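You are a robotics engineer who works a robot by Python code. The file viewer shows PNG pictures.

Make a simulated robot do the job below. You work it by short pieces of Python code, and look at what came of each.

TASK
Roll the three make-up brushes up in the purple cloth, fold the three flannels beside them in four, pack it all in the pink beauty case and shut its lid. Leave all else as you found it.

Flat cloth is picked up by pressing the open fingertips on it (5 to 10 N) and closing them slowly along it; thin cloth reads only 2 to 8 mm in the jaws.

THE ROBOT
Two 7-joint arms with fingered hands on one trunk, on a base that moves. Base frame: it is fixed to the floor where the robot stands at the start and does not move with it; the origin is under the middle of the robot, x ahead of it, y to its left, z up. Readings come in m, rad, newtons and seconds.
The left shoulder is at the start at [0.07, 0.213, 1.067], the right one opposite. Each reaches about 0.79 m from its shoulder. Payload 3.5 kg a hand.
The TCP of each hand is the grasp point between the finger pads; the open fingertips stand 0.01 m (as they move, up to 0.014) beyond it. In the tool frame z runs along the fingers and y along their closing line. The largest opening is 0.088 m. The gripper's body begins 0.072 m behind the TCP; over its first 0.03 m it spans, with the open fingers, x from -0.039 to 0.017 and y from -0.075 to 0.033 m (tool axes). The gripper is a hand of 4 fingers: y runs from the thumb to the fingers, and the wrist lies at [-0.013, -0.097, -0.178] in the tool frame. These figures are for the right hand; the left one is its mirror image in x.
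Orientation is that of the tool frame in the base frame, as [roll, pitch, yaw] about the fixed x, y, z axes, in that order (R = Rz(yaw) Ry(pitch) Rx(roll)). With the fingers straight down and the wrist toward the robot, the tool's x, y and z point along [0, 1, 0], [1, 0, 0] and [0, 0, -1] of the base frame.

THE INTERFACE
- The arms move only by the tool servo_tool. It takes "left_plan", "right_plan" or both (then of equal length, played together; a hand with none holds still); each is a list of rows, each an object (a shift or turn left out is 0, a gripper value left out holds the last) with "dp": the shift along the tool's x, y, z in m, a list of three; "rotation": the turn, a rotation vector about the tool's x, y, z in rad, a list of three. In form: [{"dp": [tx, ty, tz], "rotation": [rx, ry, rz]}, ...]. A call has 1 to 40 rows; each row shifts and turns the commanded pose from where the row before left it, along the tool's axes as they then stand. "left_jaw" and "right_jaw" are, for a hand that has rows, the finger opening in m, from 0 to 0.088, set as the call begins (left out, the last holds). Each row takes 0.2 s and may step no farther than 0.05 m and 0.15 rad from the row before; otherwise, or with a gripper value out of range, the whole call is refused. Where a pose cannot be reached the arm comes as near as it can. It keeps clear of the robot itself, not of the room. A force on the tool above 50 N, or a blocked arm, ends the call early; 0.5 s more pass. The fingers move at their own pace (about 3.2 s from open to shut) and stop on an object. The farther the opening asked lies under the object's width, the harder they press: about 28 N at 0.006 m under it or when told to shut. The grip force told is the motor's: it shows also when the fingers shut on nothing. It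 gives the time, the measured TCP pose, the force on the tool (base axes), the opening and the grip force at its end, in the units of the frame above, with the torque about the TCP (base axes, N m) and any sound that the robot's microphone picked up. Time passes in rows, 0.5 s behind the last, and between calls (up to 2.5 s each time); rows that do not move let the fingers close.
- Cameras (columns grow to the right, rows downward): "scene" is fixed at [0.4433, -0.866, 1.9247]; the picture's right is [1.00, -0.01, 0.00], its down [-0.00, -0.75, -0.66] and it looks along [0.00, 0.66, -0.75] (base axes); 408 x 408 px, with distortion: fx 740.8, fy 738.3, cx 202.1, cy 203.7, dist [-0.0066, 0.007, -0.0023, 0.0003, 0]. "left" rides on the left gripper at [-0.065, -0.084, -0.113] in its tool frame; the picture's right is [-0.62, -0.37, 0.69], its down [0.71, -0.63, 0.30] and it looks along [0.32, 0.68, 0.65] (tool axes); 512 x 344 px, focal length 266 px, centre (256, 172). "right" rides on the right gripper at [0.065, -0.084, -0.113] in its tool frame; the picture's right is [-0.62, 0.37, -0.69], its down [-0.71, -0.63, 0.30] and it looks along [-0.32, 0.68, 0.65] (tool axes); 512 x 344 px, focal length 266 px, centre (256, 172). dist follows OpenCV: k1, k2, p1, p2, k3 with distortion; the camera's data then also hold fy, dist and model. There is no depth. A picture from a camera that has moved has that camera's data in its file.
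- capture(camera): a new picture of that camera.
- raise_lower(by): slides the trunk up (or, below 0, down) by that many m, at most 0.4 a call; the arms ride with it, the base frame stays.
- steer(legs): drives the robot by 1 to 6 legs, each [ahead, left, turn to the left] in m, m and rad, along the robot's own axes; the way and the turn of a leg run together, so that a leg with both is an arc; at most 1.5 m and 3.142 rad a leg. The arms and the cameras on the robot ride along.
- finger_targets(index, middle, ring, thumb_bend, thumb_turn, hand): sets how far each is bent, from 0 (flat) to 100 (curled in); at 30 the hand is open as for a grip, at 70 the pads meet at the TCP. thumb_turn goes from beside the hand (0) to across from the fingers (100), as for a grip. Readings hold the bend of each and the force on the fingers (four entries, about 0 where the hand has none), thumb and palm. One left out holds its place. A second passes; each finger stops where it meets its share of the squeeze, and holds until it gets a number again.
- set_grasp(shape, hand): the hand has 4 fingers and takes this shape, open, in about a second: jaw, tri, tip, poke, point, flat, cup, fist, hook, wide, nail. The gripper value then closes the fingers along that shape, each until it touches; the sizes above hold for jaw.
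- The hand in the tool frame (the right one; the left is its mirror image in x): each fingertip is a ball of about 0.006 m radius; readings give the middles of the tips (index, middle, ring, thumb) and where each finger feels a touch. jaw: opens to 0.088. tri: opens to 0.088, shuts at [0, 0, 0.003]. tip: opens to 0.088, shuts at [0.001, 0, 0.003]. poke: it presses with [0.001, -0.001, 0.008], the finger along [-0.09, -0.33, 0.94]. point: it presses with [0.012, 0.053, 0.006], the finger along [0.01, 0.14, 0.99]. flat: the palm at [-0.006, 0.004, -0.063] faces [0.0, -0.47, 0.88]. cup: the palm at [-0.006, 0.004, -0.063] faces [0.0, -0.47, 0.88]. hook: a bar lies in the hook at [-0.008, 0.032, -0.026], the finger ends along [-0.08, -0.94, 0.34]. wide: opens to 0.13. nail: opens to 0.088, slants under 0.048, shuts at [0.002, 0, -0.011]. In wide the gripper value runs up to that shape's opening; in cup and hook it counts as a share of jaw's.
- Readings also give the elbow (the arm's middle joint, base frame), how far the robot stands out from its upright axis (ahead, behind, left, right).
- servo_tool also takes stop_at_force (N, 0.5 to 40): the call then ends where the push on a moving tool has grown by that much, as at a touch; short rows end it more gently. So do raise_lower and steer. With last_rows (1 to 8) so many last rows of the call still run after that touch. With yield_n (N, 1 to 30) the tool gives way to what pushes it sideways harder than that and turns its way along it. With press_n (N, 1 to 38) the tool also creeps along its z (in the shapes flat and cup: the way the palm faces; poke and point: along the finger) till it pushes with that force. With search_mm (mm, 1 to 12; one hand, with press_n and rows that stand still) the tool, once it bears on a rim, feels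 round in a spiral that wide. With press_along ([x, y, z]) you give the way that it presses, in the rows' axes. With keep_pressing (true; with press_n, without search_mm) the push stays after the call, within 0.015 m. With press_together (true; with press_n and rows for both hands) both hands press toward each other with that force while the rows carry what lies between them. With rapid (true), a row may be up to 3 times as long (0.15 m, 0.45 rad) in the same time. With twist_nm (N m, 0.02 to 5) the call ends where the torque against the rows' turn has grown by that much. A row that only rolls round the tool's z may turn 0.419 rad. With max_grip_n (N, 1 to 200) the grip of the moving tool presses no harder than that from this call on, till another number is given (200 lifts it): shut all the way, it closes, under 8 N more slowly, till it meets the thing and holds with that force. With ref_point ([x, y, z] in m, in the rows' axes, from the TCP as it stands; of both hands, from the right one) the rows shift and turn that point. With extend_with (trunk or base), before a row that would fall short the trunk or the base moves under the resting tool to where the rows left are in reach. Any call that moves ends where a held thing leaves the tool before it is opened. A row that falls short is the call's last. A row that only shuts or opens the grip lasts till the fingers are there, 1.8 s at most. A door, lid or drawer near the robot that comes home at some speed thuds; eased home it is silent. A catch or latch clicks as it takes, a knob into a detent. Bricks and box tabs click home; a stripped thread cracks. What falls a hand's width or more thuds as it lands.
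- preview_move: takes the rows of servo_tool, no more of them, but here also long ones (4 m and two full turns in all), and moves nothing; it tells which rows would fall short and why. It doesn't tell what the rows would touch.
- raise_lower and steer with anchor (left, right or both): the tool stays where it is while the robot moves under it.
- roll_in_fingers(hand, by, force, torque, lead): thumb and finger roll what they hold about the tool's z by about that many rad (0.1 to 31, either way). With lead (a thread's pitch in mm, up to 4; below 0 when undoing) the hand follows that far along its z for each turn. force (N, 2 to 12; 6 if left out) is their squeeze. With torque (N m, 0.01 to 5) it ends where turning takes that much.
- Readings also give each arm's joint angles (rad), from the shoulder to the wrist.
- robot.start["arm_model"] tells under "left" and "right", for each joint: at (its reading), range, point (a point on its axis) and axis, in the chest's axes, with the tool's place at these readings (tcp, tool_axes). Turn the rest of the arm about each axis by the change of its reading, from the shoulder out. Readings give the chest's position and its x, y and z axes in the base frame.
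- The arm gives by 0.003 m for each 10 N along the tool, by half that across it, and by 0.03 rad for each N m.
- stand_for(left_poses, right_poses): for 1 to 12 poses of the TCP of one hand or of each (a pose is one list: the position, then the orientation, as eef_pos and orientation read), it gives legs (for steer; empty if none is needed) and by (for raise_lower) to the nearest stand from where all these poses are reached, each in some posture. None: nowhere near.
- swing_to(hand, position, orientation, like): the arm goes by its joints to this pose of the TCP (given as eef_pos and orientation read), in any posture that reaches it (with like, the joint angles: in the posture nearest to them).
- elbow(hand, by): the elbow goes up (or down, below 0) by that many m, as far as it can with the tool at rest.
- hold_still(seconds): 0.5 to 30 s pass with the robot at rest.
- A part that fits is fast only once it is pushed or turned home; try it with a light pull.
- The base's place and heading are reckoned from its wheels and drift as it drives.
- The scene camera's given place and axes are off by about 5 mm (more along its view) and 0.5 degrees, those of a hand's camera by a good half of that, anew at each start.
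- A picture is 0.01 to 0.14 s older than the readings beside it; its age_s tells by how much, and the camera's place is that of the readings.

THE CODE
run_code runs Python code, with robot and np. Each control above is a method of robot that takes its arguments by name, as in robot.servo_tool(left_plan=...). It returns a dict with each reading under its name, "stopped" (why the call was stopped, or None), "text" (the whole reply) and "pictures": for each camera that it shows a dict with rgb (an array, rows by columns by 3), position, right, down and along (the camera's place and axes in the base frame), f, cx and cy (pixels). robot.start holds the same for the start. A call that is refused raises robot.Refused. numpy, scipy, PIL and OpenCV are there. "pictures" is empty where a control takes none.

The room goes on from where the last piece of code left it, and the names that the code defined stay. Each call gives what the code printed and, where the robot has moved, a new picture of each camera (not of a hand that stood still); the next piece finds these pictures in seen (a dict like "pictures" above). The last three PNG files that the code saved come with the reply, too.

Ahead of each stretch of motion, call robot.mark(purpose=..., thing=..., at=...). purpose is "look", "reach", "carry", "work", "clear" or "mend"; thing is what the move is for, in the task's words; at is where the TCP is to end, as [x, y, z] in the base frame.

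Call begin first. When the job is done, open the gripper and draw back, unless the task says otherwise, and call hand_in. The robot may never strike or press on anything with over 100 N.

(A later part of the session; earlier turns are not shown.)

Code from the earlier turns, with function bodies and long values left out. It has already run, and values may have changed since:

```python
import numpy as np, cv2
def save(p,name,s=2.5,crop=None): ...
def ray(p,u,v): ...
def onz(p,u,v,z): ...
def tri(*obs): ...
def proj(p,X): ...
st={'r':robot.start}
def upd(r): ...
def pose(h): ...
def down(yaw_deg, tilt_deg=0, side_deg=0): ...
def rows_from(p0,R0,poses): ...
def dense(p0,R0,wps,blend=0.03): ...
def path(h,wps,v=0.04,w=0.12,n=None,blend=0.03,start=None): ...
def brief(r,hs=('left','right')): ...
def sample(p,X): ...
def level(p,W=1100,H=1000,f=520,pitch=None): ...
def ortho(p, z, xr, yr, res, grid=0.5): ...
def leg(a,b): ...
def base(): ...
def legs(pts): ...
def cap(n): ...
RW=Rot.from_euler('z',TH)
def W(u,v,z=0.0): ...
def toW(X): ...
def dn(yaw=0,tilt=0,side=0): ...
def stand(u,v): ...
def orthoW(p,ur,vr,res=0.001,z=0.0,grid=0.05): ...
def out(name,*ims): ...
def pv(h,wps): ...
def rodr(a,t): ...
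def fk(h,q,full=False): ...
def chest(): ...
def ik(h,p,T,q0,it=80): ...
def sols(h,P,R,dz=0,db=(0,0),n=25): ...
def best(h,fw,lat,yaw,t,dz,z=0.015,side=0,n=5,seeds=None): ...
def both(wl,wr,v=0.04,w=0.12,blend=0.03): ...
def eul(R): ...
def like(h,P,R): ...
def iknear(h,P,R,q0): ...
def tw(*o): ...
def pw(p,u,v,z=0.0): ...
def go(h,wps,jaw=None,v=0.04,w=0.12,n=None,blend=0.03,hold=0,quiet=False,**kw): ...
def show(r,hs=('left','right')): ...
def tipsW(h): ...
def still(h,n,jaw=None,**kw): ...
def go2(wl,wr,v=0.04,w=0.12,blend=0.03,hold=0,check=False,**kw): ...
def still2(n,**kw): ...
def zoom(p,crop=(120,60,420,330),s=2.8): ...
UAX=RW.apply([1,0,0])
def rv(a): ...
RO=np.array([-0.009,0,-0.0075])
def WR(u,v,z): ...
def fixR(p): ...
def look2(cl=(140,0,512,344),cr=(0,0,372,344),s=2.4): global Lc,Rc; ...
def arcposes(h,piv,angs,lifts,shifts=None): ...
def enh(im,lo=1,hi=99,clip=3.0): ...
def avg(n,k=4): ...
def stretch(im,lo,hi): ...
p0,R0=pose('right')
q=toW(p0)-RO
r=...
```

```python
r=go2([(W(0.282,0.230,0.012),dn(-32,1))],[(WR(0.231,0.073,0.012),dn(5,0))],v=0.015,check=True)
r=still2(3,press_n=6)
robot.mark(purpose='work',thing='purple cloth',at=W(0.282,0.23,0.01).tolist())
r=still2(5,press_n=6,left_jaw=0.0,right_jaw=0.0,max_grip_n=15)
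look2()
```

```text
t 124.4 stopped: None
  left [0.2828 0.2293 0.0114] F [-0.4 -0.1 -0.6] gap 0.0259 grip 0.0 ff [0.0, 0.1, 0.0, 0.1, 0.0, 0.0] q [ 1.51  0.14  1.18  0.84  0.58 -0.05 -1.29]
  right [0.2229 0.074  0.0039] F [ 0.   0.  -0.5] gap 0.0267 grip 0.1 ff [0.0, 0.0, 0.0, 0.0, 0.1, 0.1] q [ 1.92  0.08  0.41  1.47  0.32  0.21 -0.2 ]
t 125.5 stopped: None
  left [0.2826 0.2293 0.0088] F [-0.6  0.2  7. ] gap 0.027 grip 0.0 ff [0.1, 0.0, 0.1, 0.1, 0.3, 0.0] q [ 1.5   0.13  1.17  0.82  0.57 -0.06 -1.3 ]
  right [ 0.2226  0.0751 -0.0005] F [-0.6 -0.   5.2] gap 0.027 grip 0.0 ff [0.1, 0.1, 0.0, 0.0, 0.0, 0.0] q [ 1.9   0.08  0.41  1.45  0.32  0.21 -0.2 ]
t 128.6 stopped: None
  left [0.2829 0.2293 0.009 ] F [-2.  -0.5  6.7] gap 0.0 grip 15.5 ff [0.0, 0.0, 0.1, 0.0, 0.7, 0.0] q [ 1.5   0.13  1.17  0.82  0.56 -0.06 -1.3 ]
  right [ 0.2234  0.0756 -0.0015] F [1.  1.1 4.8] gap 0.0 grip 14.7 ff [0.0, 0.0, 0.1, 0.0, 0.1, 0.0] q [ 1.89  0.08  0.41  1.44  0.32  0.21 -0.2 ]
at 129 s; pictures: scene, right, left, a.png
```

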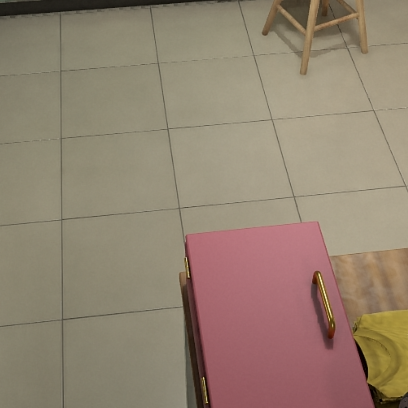

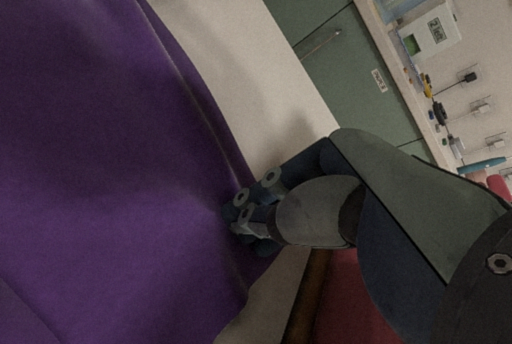

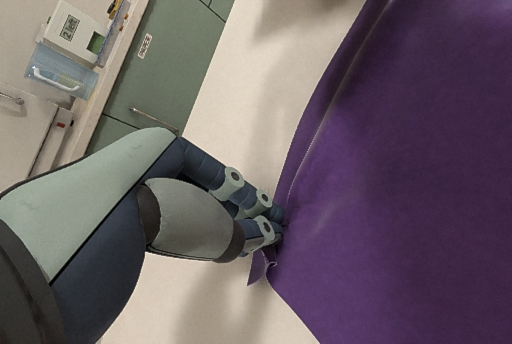

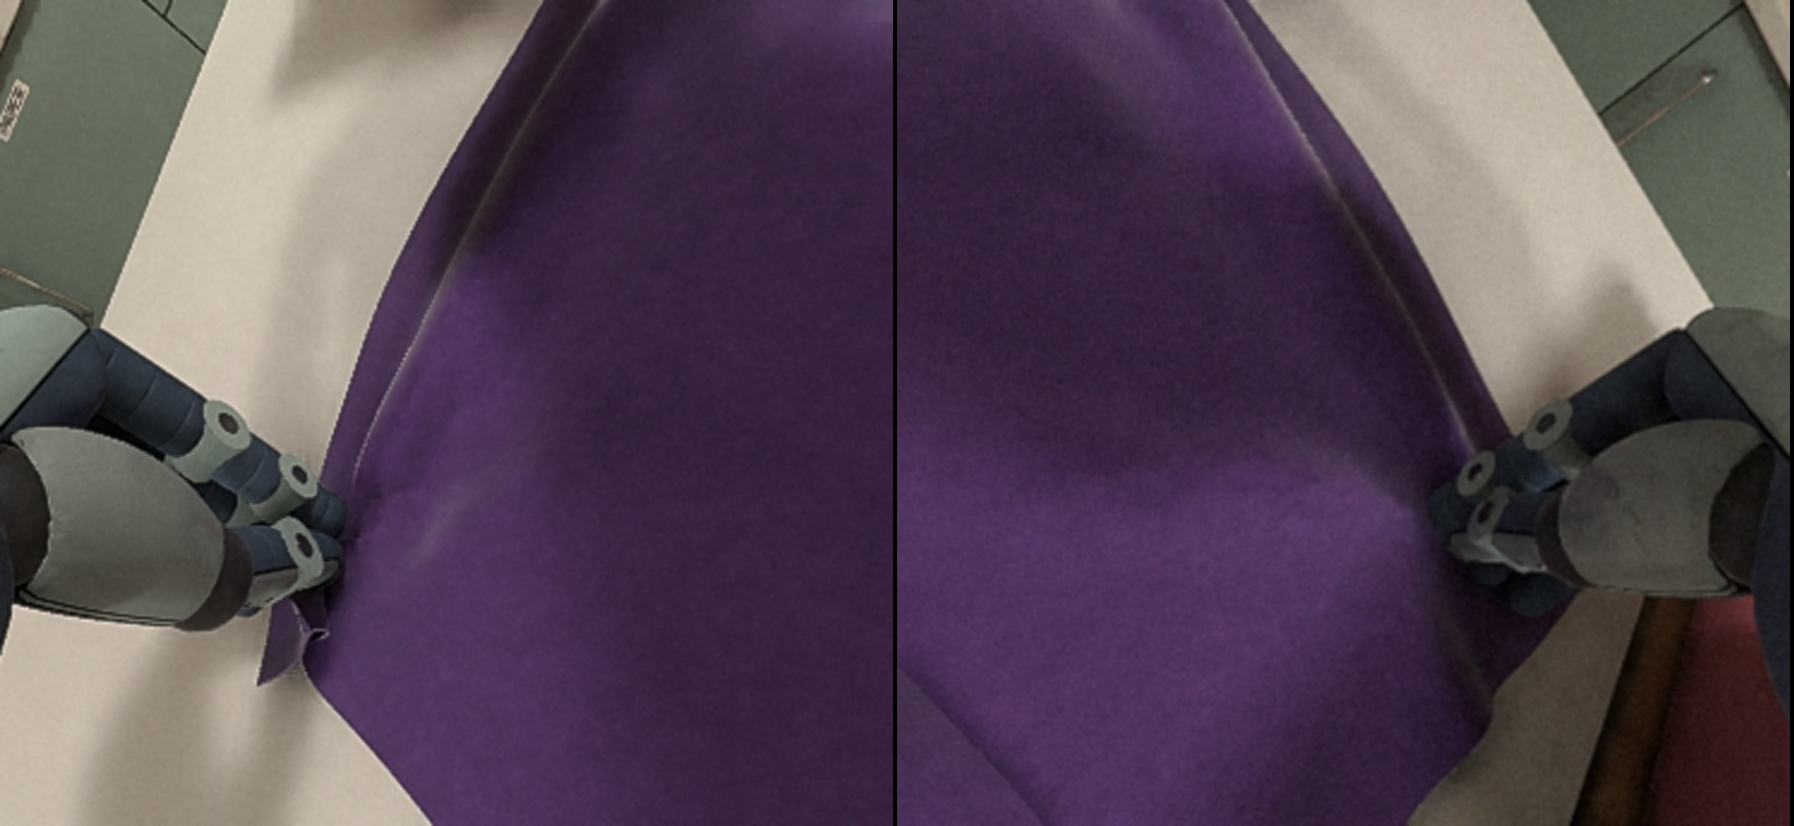

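```python
print(st['r']['right_fingertips'],st['r']['left_fingertips'])
r=go2([(W(0.283,0.229,0.028),dn(-32,3))],[(WR(0.236,0.074,0.028),dn(5,2))],v=0.012)
look2()
```

```text
[[0.0055, 0.001, 0.0034], [-0.0099, -0.0011, 0.0024], [-0.0234, -0.001, 0.0001], [-0.0012, 0.001, 0.0017]] [[-0.0055, -0.0008, 0.0034], [0.0097, -0.0001, 0.0029], [0.0224, -0.0015, 0.0001], [0.0017, -0.0064, 0.0035]]
t 129.9 stopped: None
  left [0.283  0.2292 0.0227] F [-0.4 -0.  -0.7] gap 0.0 grip 15.0 ff [0.0, 0.0, 0.0, 0.0, 0.1, 0.1] q [ 1.53  0.18  1.18  0.91  0.56 -0.03 -1.28]
  right [0.2266 0.0727 0.0165] F [ 0.2  0.2 -0.1] gap 0.0 grip 2.9 ff [0.0, 0.0, 0.0, 0.1, 0.0, 0.0] q [ 1.95  0.09  0.41  1.49  0.32  0.22 -0.2 ]
at 130 s; pictures: scene, right, left, a.png
```

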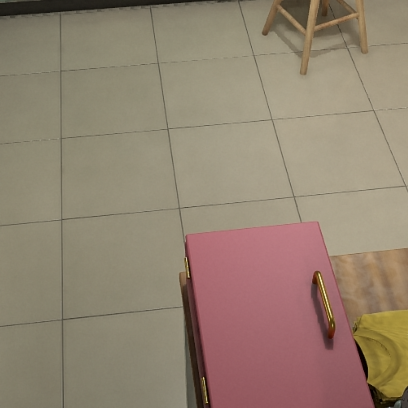

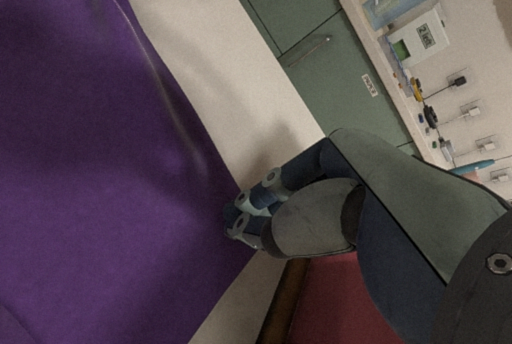

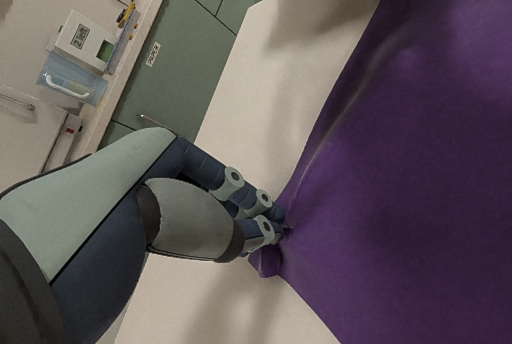

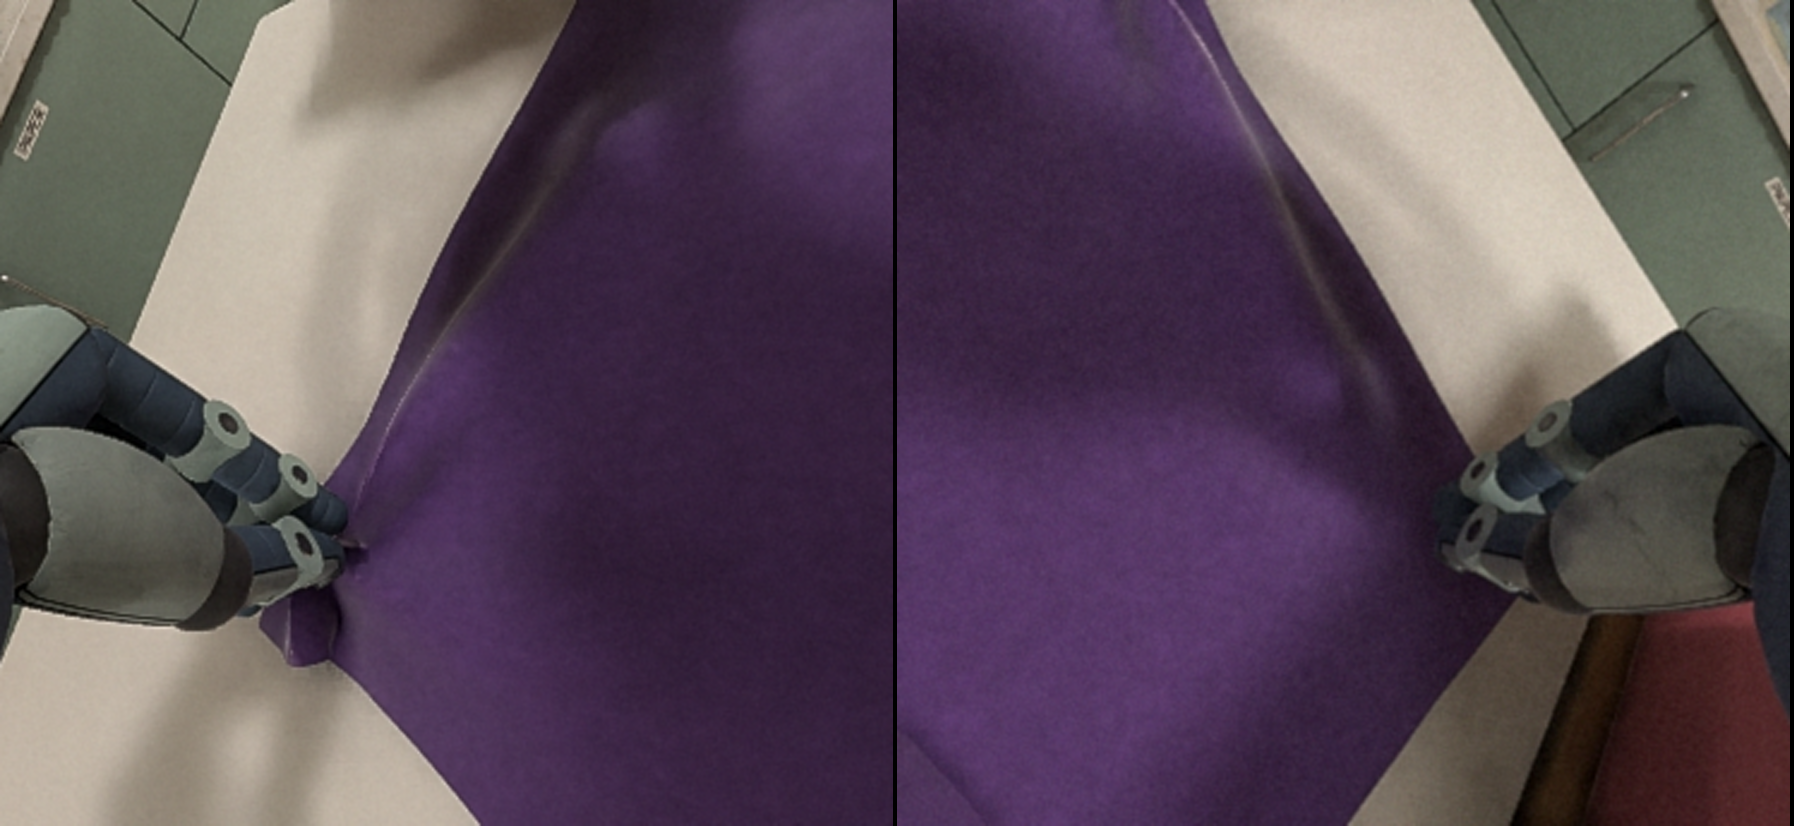

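```python
robot.mark(purpose='mend',thing='purple cloth',at=WR(0.228,0.075,0.01).tolist())
r=go('right',[(WR(0.228,0.075,0.024),dn(0,3))],jaw=0.036,n=3,hold=2)
Rc=avg('right',2);out('b.png',orthoW(Rc,(0.1,0.36),(0.0,0.3),0.0004,0.002));print(tipsW('right')-RO)
```

```text
t 131.6 stopped: None
  right [0.219  0.0749 0.0179] F [ 0.3  0.2 -0.2] gap 0.0359 grip 0.1 ff [0.0, 0.1, 0.0, 0.0, 0.1, 0.0] q [ 1.95  0.07  0.44  1.54  0.41  0.3  -0.08]
[[0.2524 0.0797 0.0243]
 [0.2526 0.0662 0.0233]
 [0.2534 0.0519 0.0256]
 [0.2035 0.0751 0.022 ]]
at 132 s; pictures: scene, right, b.png
```

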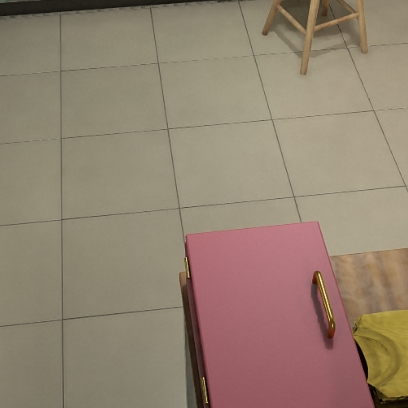

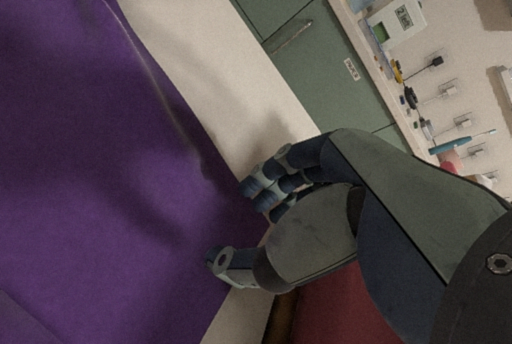

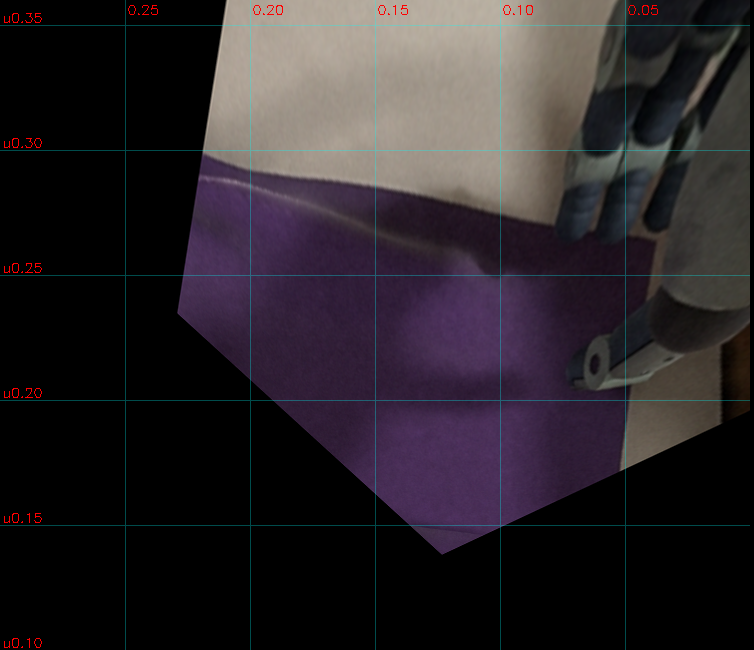

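```python
r=go('right',[(WR(0.238,0.072,0.010),dn(0,2))],v=0.012)
r=still('right',3,press_n=8);print(tipsW('right')-RO)
r=still('right',8,0.0,press_n=8,max_grip_n=15);print(r['right_fingertips'])
look2()
```

```text
t 132.6 stopped: None
  right [0.2288 0.0725 0.0013] F [ 0.2 -0.  -0.3] gap 0.0362 grip 0.1 ff [0.1, 0.0, 0.0, 0.0, 0.1, 0.0] q [ 1.9   0.06  0.42  1.45  0.39  0.25 -0.11]
t 133.7 stopped: None
  right [0.2296 0.0728 0.0003] F [-1.3  0.1  9.3] gap 0.0362 grip 0.0 ff [0.1, 0.1, 0.0, 0.1, 3.0, 0.1] q [ 1.88  0.06  0.42  1.43  0.38  0.24 -0.12]
[[0.263  0.0776 0.0063]
 [0.2631 0.0641 0.0052]
 [0.264  0.0498 0.0074]
 [0.2128 0.0721 0.0041]]
t 136.7 stopped: None
  right [ 0.2291  0.0729 -0.0008] F [-1.3  0.3  6.5] gap 0.0 grip 14.9 ff [0.1, 0.0, 0.0, 0.0, 0.0, 0.0] q [ 1.88  0.06  0.42  1.44  0.38  0.25 -0.12]
[[0.0061, 0.0001, 0.0031], [-0.0072, -0.0018, 0.0034], [-0.0246, -0.0026, 0.0004], [-0.0011, -0.0015, 0.0036]]
at 137 s; pictures: scene, right, a.png
```

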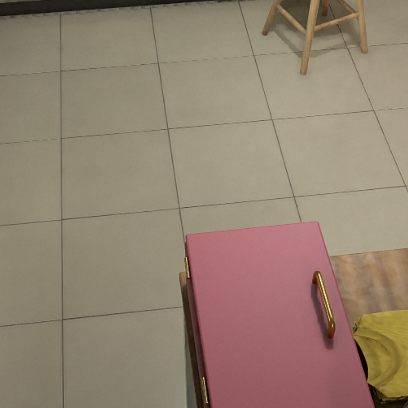

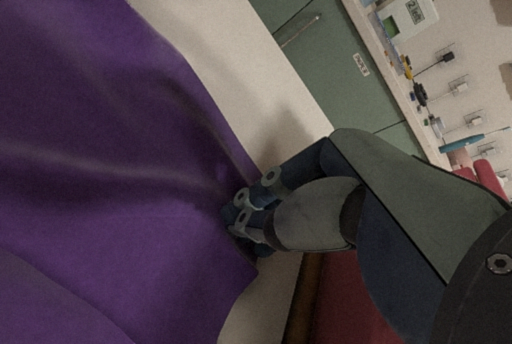

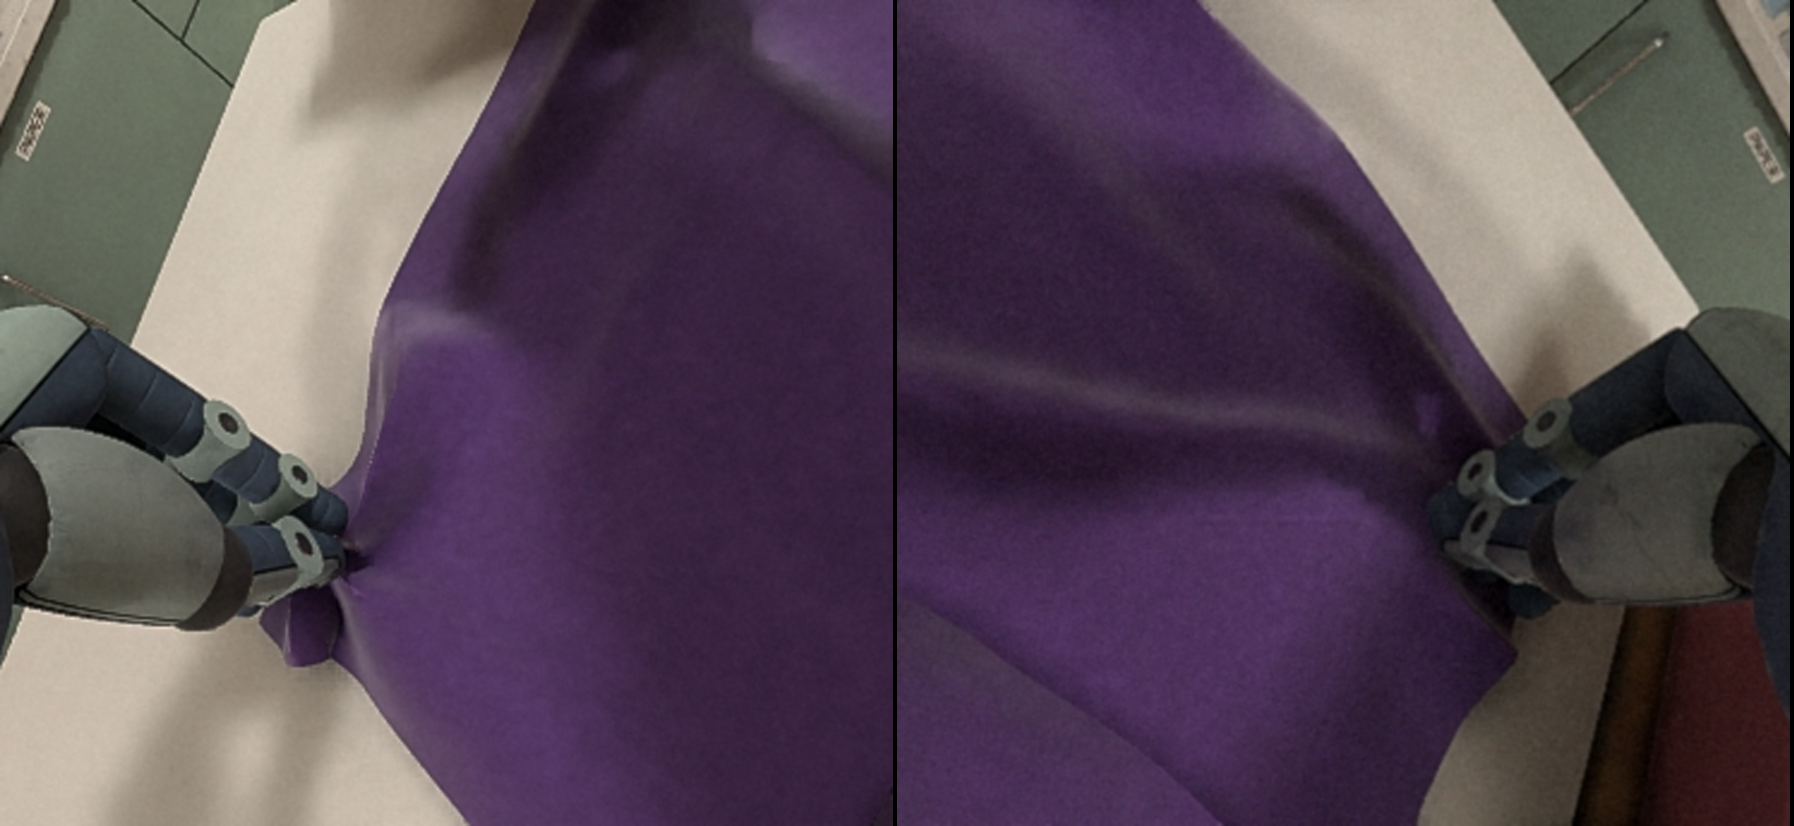

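```python
r=go('right',[(WR(0.238,0.068,0.028),dn(0,2))],v=0.012,hold=1);print(r['right_fingertips'])
Lc,Rc=avg('left',3),avg('right',4)
def gam(im,g=0.6): return (255*(im/255.)**g).astype(np.uint8)
out('a.png',gam(zoom(Lc,(200,0,512,344),2.4)),gam(zoom(Rc,(120,130,340,344),4)))
```

```text
t 138.2 stopped: None
  right [0.2284 0.0676 0.0163] F [ 0.2  0.1 -0.4] gap 0.0 grip 3.4 ff [0.0, 0.0, 0.0, 0.1, 0.0, 0.0] q [ 1.94  0.08  0.42  1.48  0.39  0.22 -0.12]
[[0.0055, 0.0032, 0.0041], [-0.0088, 0.0006, 0.0028], [-0.0237, 0.002, -0.0004], [-0.0008, -0.0044, 0.0023]]
at 139 s; pictures: scene, right, a.png
```

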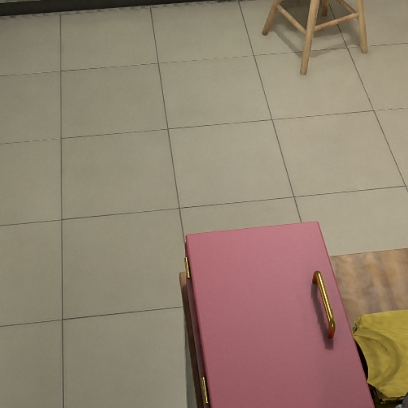

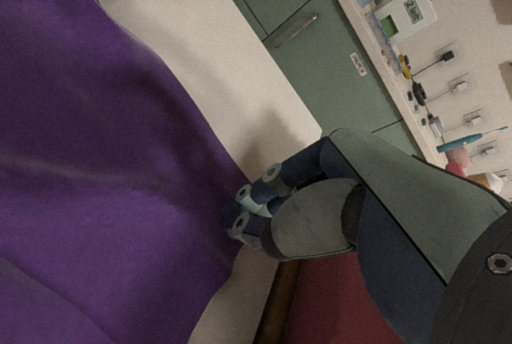

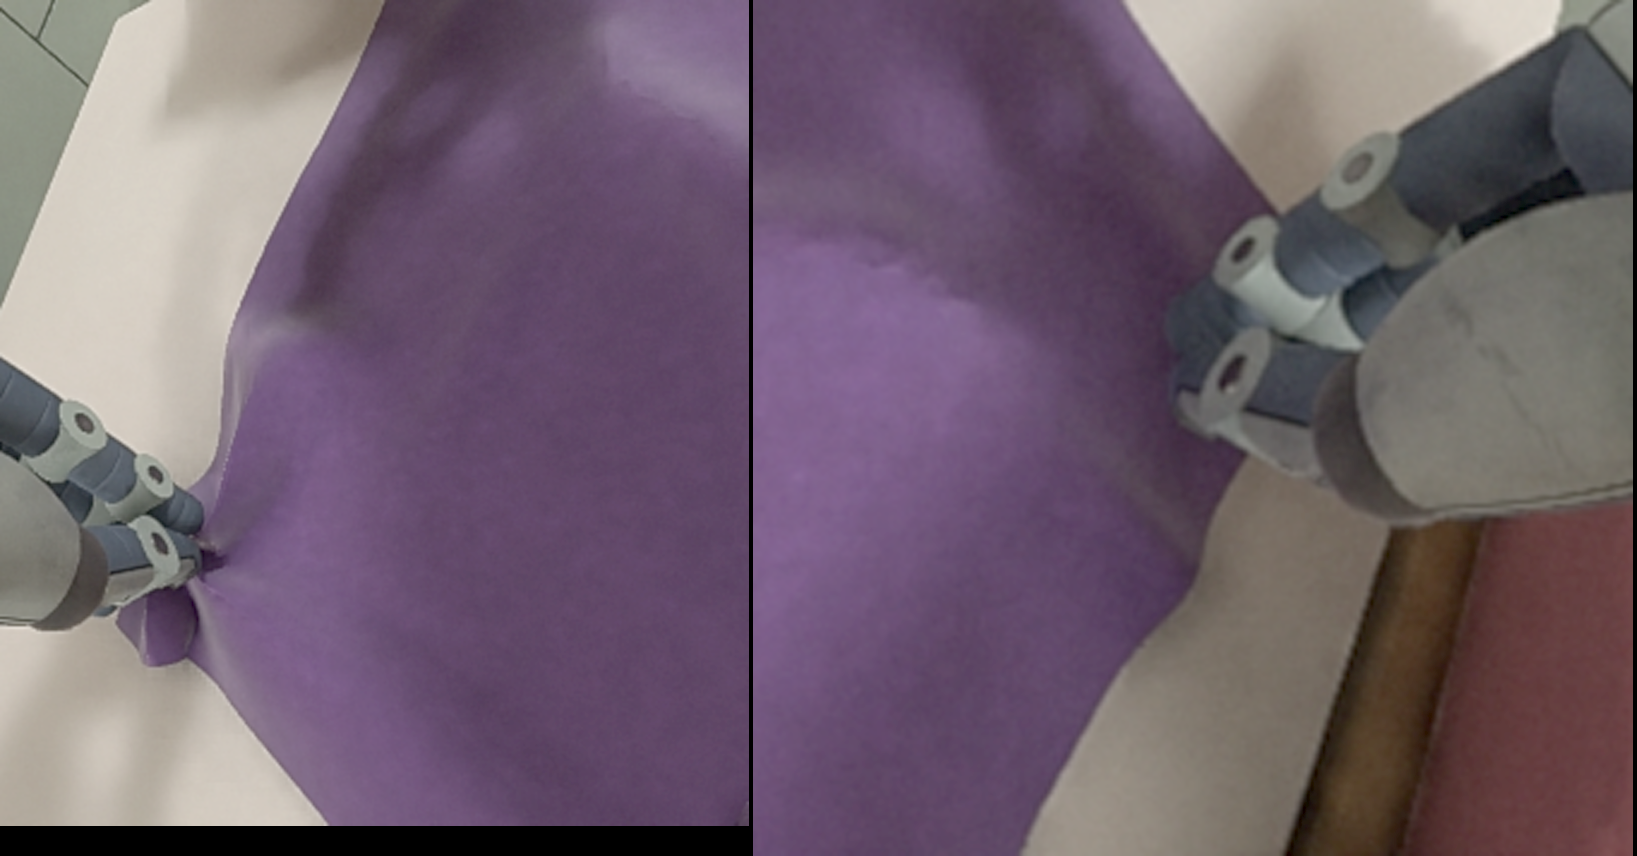

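```python
r=go('right',[(WR(0.24,0.082,0.026),dn(-2,0.5))],jaw=0.045,n=3,hold=3)
Rc=avg('right',3);out('b.png',gam(orthoW(Rc,(0.1,0.36),(0.0,0.3),0.0004,0.002)),gam(zoom(Rc,(0,0,372,344),2)));print(tipsW('right')-RO)
```

```text
t 140.2 stopped: None
  right [0.231  0.0819 0.0181] F [ 0.2 -0.  -0.1] gap 0.0446 grip 0.1 ff [0.0, 0.0, 0.1, 0.1, 0.0, 0.1] q [ 1.93  0.04  0.45  1.43  0.45  0.18 -0.06]
[[0.2686 0.0857 0.0223]
 [0.2677 0.0724 0.0229]
 [0.2683 0.0577 0.0263]
 [0.2101 0.0838 0.0234]]
at 140 s; pictures: scene, right, b.png
```

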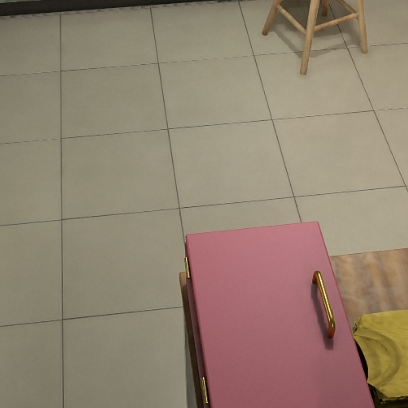

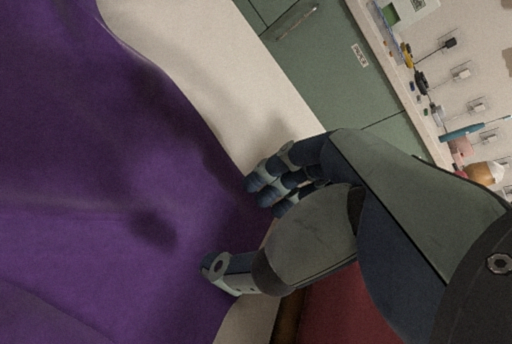

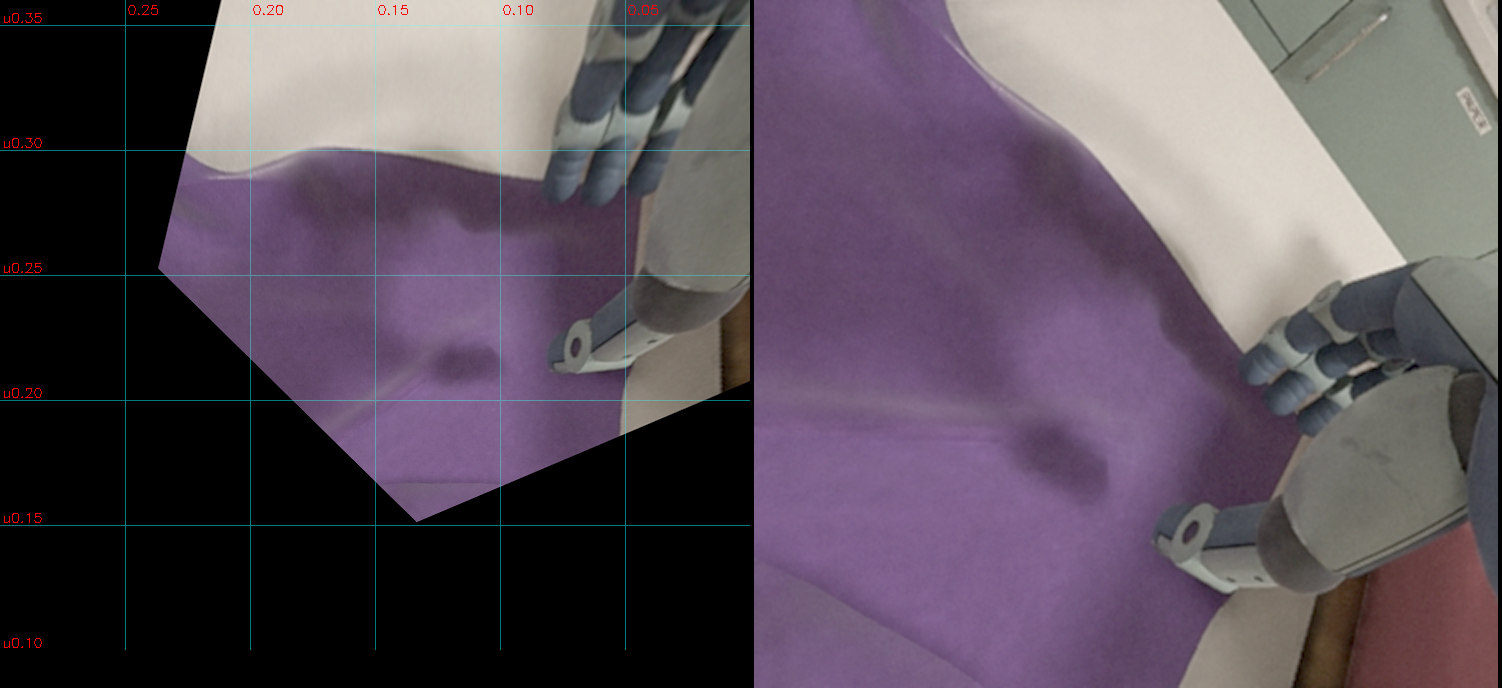

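```python
r=go('right',[(WR(0.246,0.082,0.010),dn(-2,0.5))],v=0.012)
r=still('right',2,press_n=5);print(tipsW('right')-RO)
r=still('right',8,0.016,press_n=5,max_grip_n=7);print(r['right_fingertips'],tipsW('right')-RO)
Lc,Rc=avg('left',3),avg('right',4)
out('a.png',gam(zoom(Lc,(200,0,512,344),2.4)),gam(zoom(Rc,(120,130,340,344),4)))
```

```text
t 141.2 stopped: None
  right [0.2373 0.0825 0.0035] F [ 0.3 -0.2 -0.3] gap 0.0446 grip 0.0 ff [0.0, 0.1, 0.0, 0.0, 0.0, 0.0] q [ 1.88  0.02  0.44  1.37  0.43  0.17 -0.07]
t 142.0 stopped: None
  right [ 0.2372  0.0824 -0.0011] F [0.  0.1 1.5] gap 0.0448 grip 0.1 ff [0.1, 0.1, 0.1, 0.0, 0.0, 0.0] q [ 1.86  0.02  0.44  1.36  0.43  0.18 -0.07]
[[0.2748 0.0863 0.0031]
 [0.2739 0.073  0.0036]
 [0.2745 0.0582 0.0071]
 [0.2163 0.0844 0.0042]]
t 144.8 stopped: None
  right [ 0.2382  0.0824 -0.002 ] F [ 0.7 -0.3  6. ] gap 0.0108 grip 0.8 ff [0.0, 0.0, 0.0, 0.0, 1.2, 0.1] q [ 1.86  0.02  0.44  1.35  0.43  0.18 -0.07]
[[0.0048, 0.0091, 0.0031], [-0.0091, 0.0091, 0.0023], [-0.0227, 0.0044, 0.0003], [-0.0006, -0.0104, 0.0012]] [[0.2565 0.0868 0.0025]
 [0.256  0.0729 0.0033]
 [0.2507 0.0595 0.0052]
 [0.2368 0.0822 0.0042]]
at 145 s; pictures: scene, right, a.png
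```

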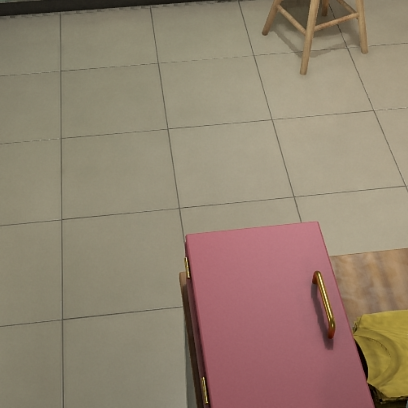

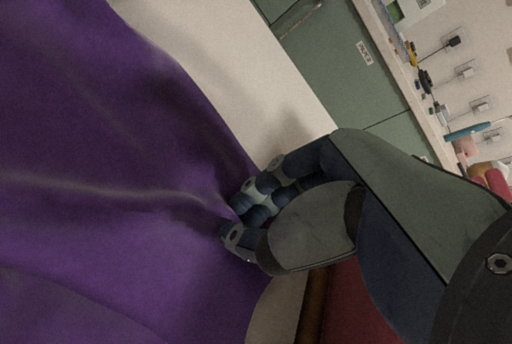

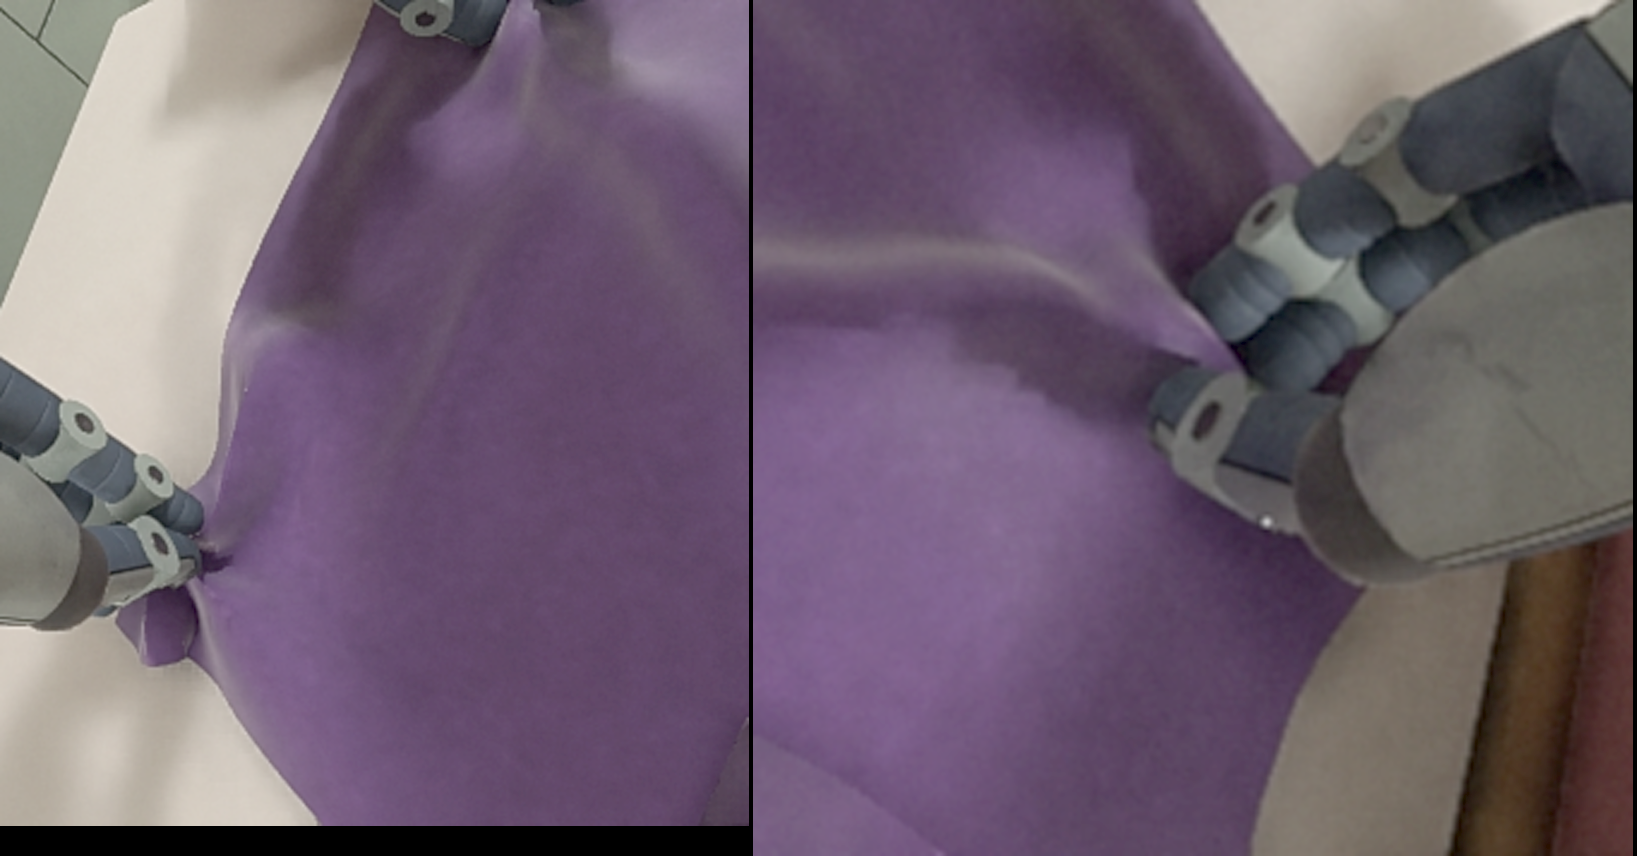

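```python
out('b.png',gam(orthoW(Rc,(0.1,0.36),(0.0,0.3),0.0004,0.000)),gam(orthoW(Lc,(0.1,0.36),(0.0,0.3),0.0004,0.002)));print(tipsW('right')-RO)
```

```text
[[0.2565 0.0868 0.0025]
 [0.256  0.0729 0.0033]
 [0.2507 0.0595 0.0052]
 [0.2368 0.0822 0.0042]]
at 145 s; pictures: b.png
```

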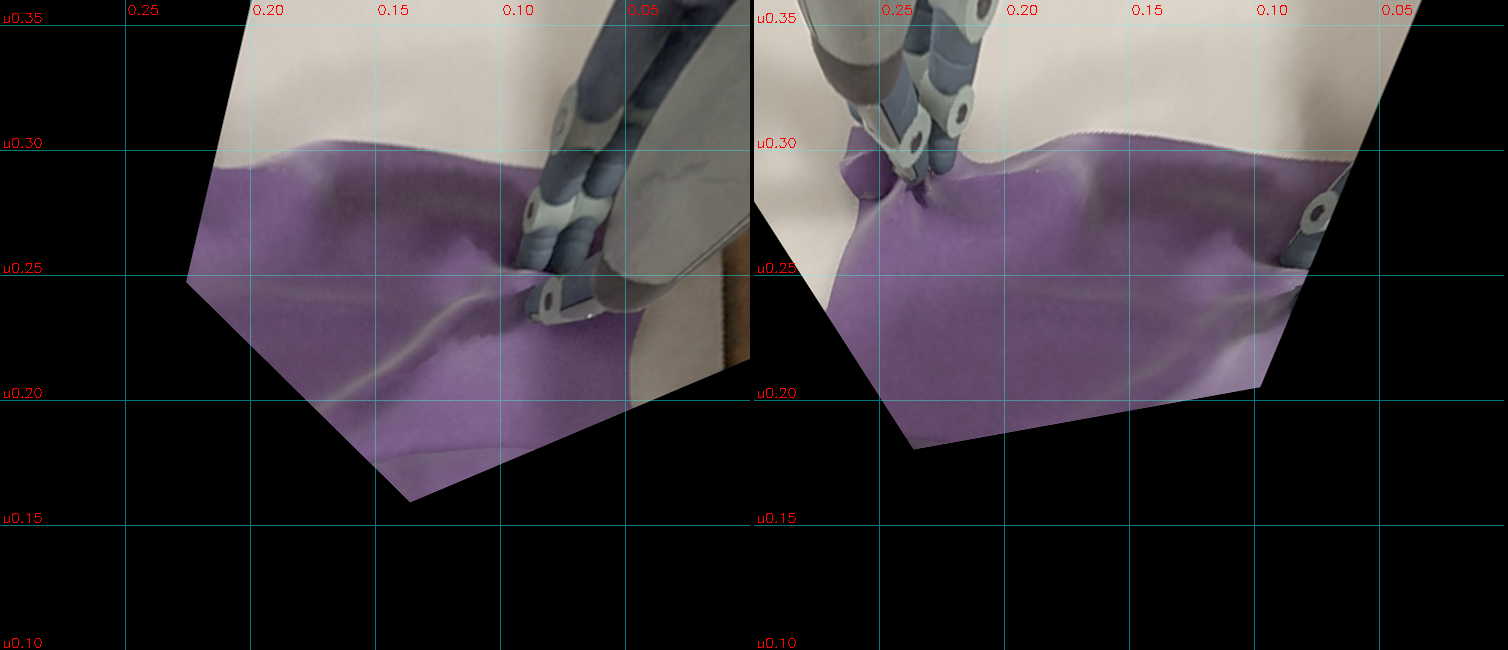

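```python
def FT(r,h): return RW.inv().apply(r[h+'_force']),RW.inv().apply(r[h+'_ft_torque'])
r=go('right',[(WR(0.25,0.08,0.02),dn(-2,-2)),(WR(0.254,0.078,0.016),dn(-2,-4))],jaw=0.04,n=5,hold=2,blend=0.002)
F0,T0=FT(r,'right')
r=go('right',[(WR(0.254,0.078,0.010),dn(-2,-4))],n=2,quiet=True)
r=still('right',4,press_n=7);print(tipsW('right')-RO)
F1,T1=FT(r,'right');print(F1-F0,T1-T0,'cop u',-(T1-T0)[1]/(F1-F0)[2],'cop v',(T1-T0)[0]/(F1-F0)[2])
```

```text
t 146.3 stopped: None
  right [0.2441 0.0782 0.0065] F [ 0.   0.  -0.3] gap 0.0389 grip 0.1 ff [0.0, 0.0, 0.0, 0.0, 0.1, 0.0] q [ 1.86  0.02  0.44  1.27  0.43  0.01 -0.12]
t 148.1 stopped: None
  right [ 0.246   0.0782 -0.0003] F [-0.   0.4  7.3] gap 0.0392 grip 0.1 ff [0.6, 0.0, 0.1, 0.0, 0.0, 0.1] q [ 1.84  0.01  0.43  1.24  0.42  0.02 -0.12]
[[0.28   0.0827 0.0028]
 [0.2804 0.0686 0.0027]
 [0.28   0.0541 0.0046]
 [0.2273 0.0789 0.0059]]
[-0.0491  0.4094  7.6   ] [ 0.0431 -0.2171  0.01  ] cop u 0.028568080740202846 cop v 0.005674743426777586
at 148 s; pictures: scene, right
```

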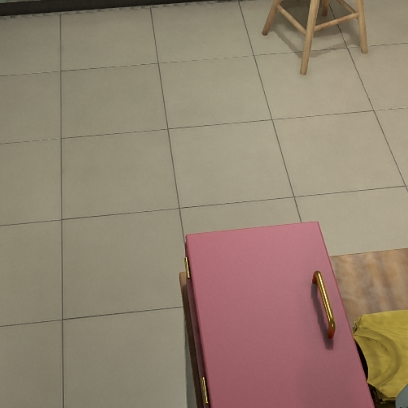

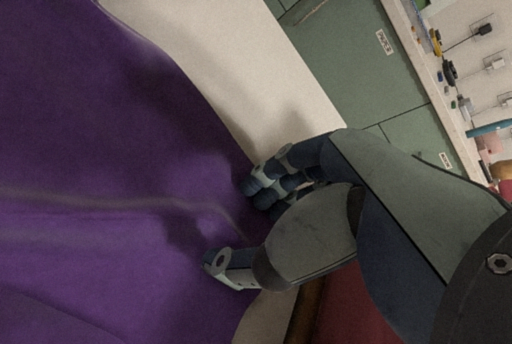

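```python
def tiltpress(h,deg,n=4,N=7):
    rows=[{'rotation':[-np.radians(deg),0,0]}]+[{'dp':[0,0,0]}]*(n-1)
    r=upd(robot.servo_tool(**{h+'_plan':rows},press_n=N));show(r,[h]);return r
r=tiltpress('right',2.0,4,8);print(tipsW('right')-RO)
F1,T1=FT(r,'right');print(F1-F0,T1-T0,'cop u',-(T1-T0)[1]/(F1-F0)[2],'cop v',(T1-T0)[0]/(F1-F0)[2])
```

```text
t 149.4 stopped: None
  right [ 0.2462  0.0783 -0.001 ] F [-1.2  0.1  8.1] gap 0.0392 grip 0.0 ff [0.1, 0.1, 0.1, 0.0, 0.1, 0.0] q [ 1.84  0.01  0.43  1.27  0.42  0.08 -0.11]
[[0.2802 0.0828 0.003 ]
 [0.2795 0.0678 0.002 ]
 [0.2802 0.0542 0.0049]
 [0.2275 0.0789 0.0042]]
[-1.2031  0.0512  8.4   ] [ 0.0047 -0.2022  0.01  ] cop u 0.02406939729402675 cop v 0.000559142181734949
at 150 s; pictures: scene
```

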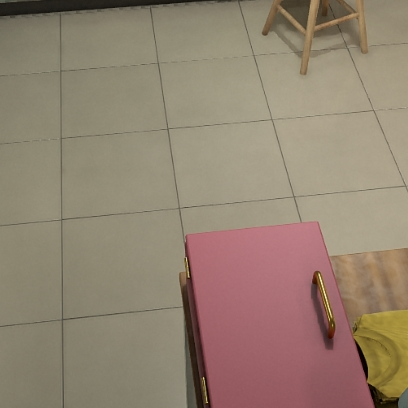

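```python
r=still('right',6,0.018,press_n=8,max_grip_n=15);print(r['right_fingertips'],tipsW('right')-RO)
F1,T1=FT(r,'right');print(F1-F0,T1-T0,'cop u',-(T1-T0)[1]/(F1-F0)[2],'cop v',(T1-T0)[0]/(F1-F0)[2])
Lc,Rc=avg('left',2),avg('right',4)
out('a.png',gam(orthoW(Rc,(0.1,0.36),(0.0,0.3),0.0004,0.000)),gam(zoom(Rc,(120,130,340,344),4)))
```

```text
t 152.3 stopped: None
  right [ 0.2458  0.078  -0.0026] F [0.4 0.1 8. ] gap 0.0154 grip 0.9 ff [0.0, 0.0, 0.0, 0.1, 0.5, 0.0] q [ 1.84  0.01  0.43  1.27  0.42  0.08 -0.11]
[[0.0042, 0.0096, 0.0021], [-0.0091, 0.013, 0.0014], [-0.0232, 0.008, 0.0009], [0.0, -0.0089, 0.0013]] [[0.2645 0.0819 0.0025]
 [0.2675 0.0685 0.0031]
 [0.2621 0.0546 0.0038]
 [0.2459 0.0783 0.0039]]
[0.4219 0.1483 8.3   ] [-0.0137 -0.0285  0.01  ] cop u 0.00343495285587847 cop v -0.0016483306048281797
at 152 s; pictures: scene, right, a.png
```

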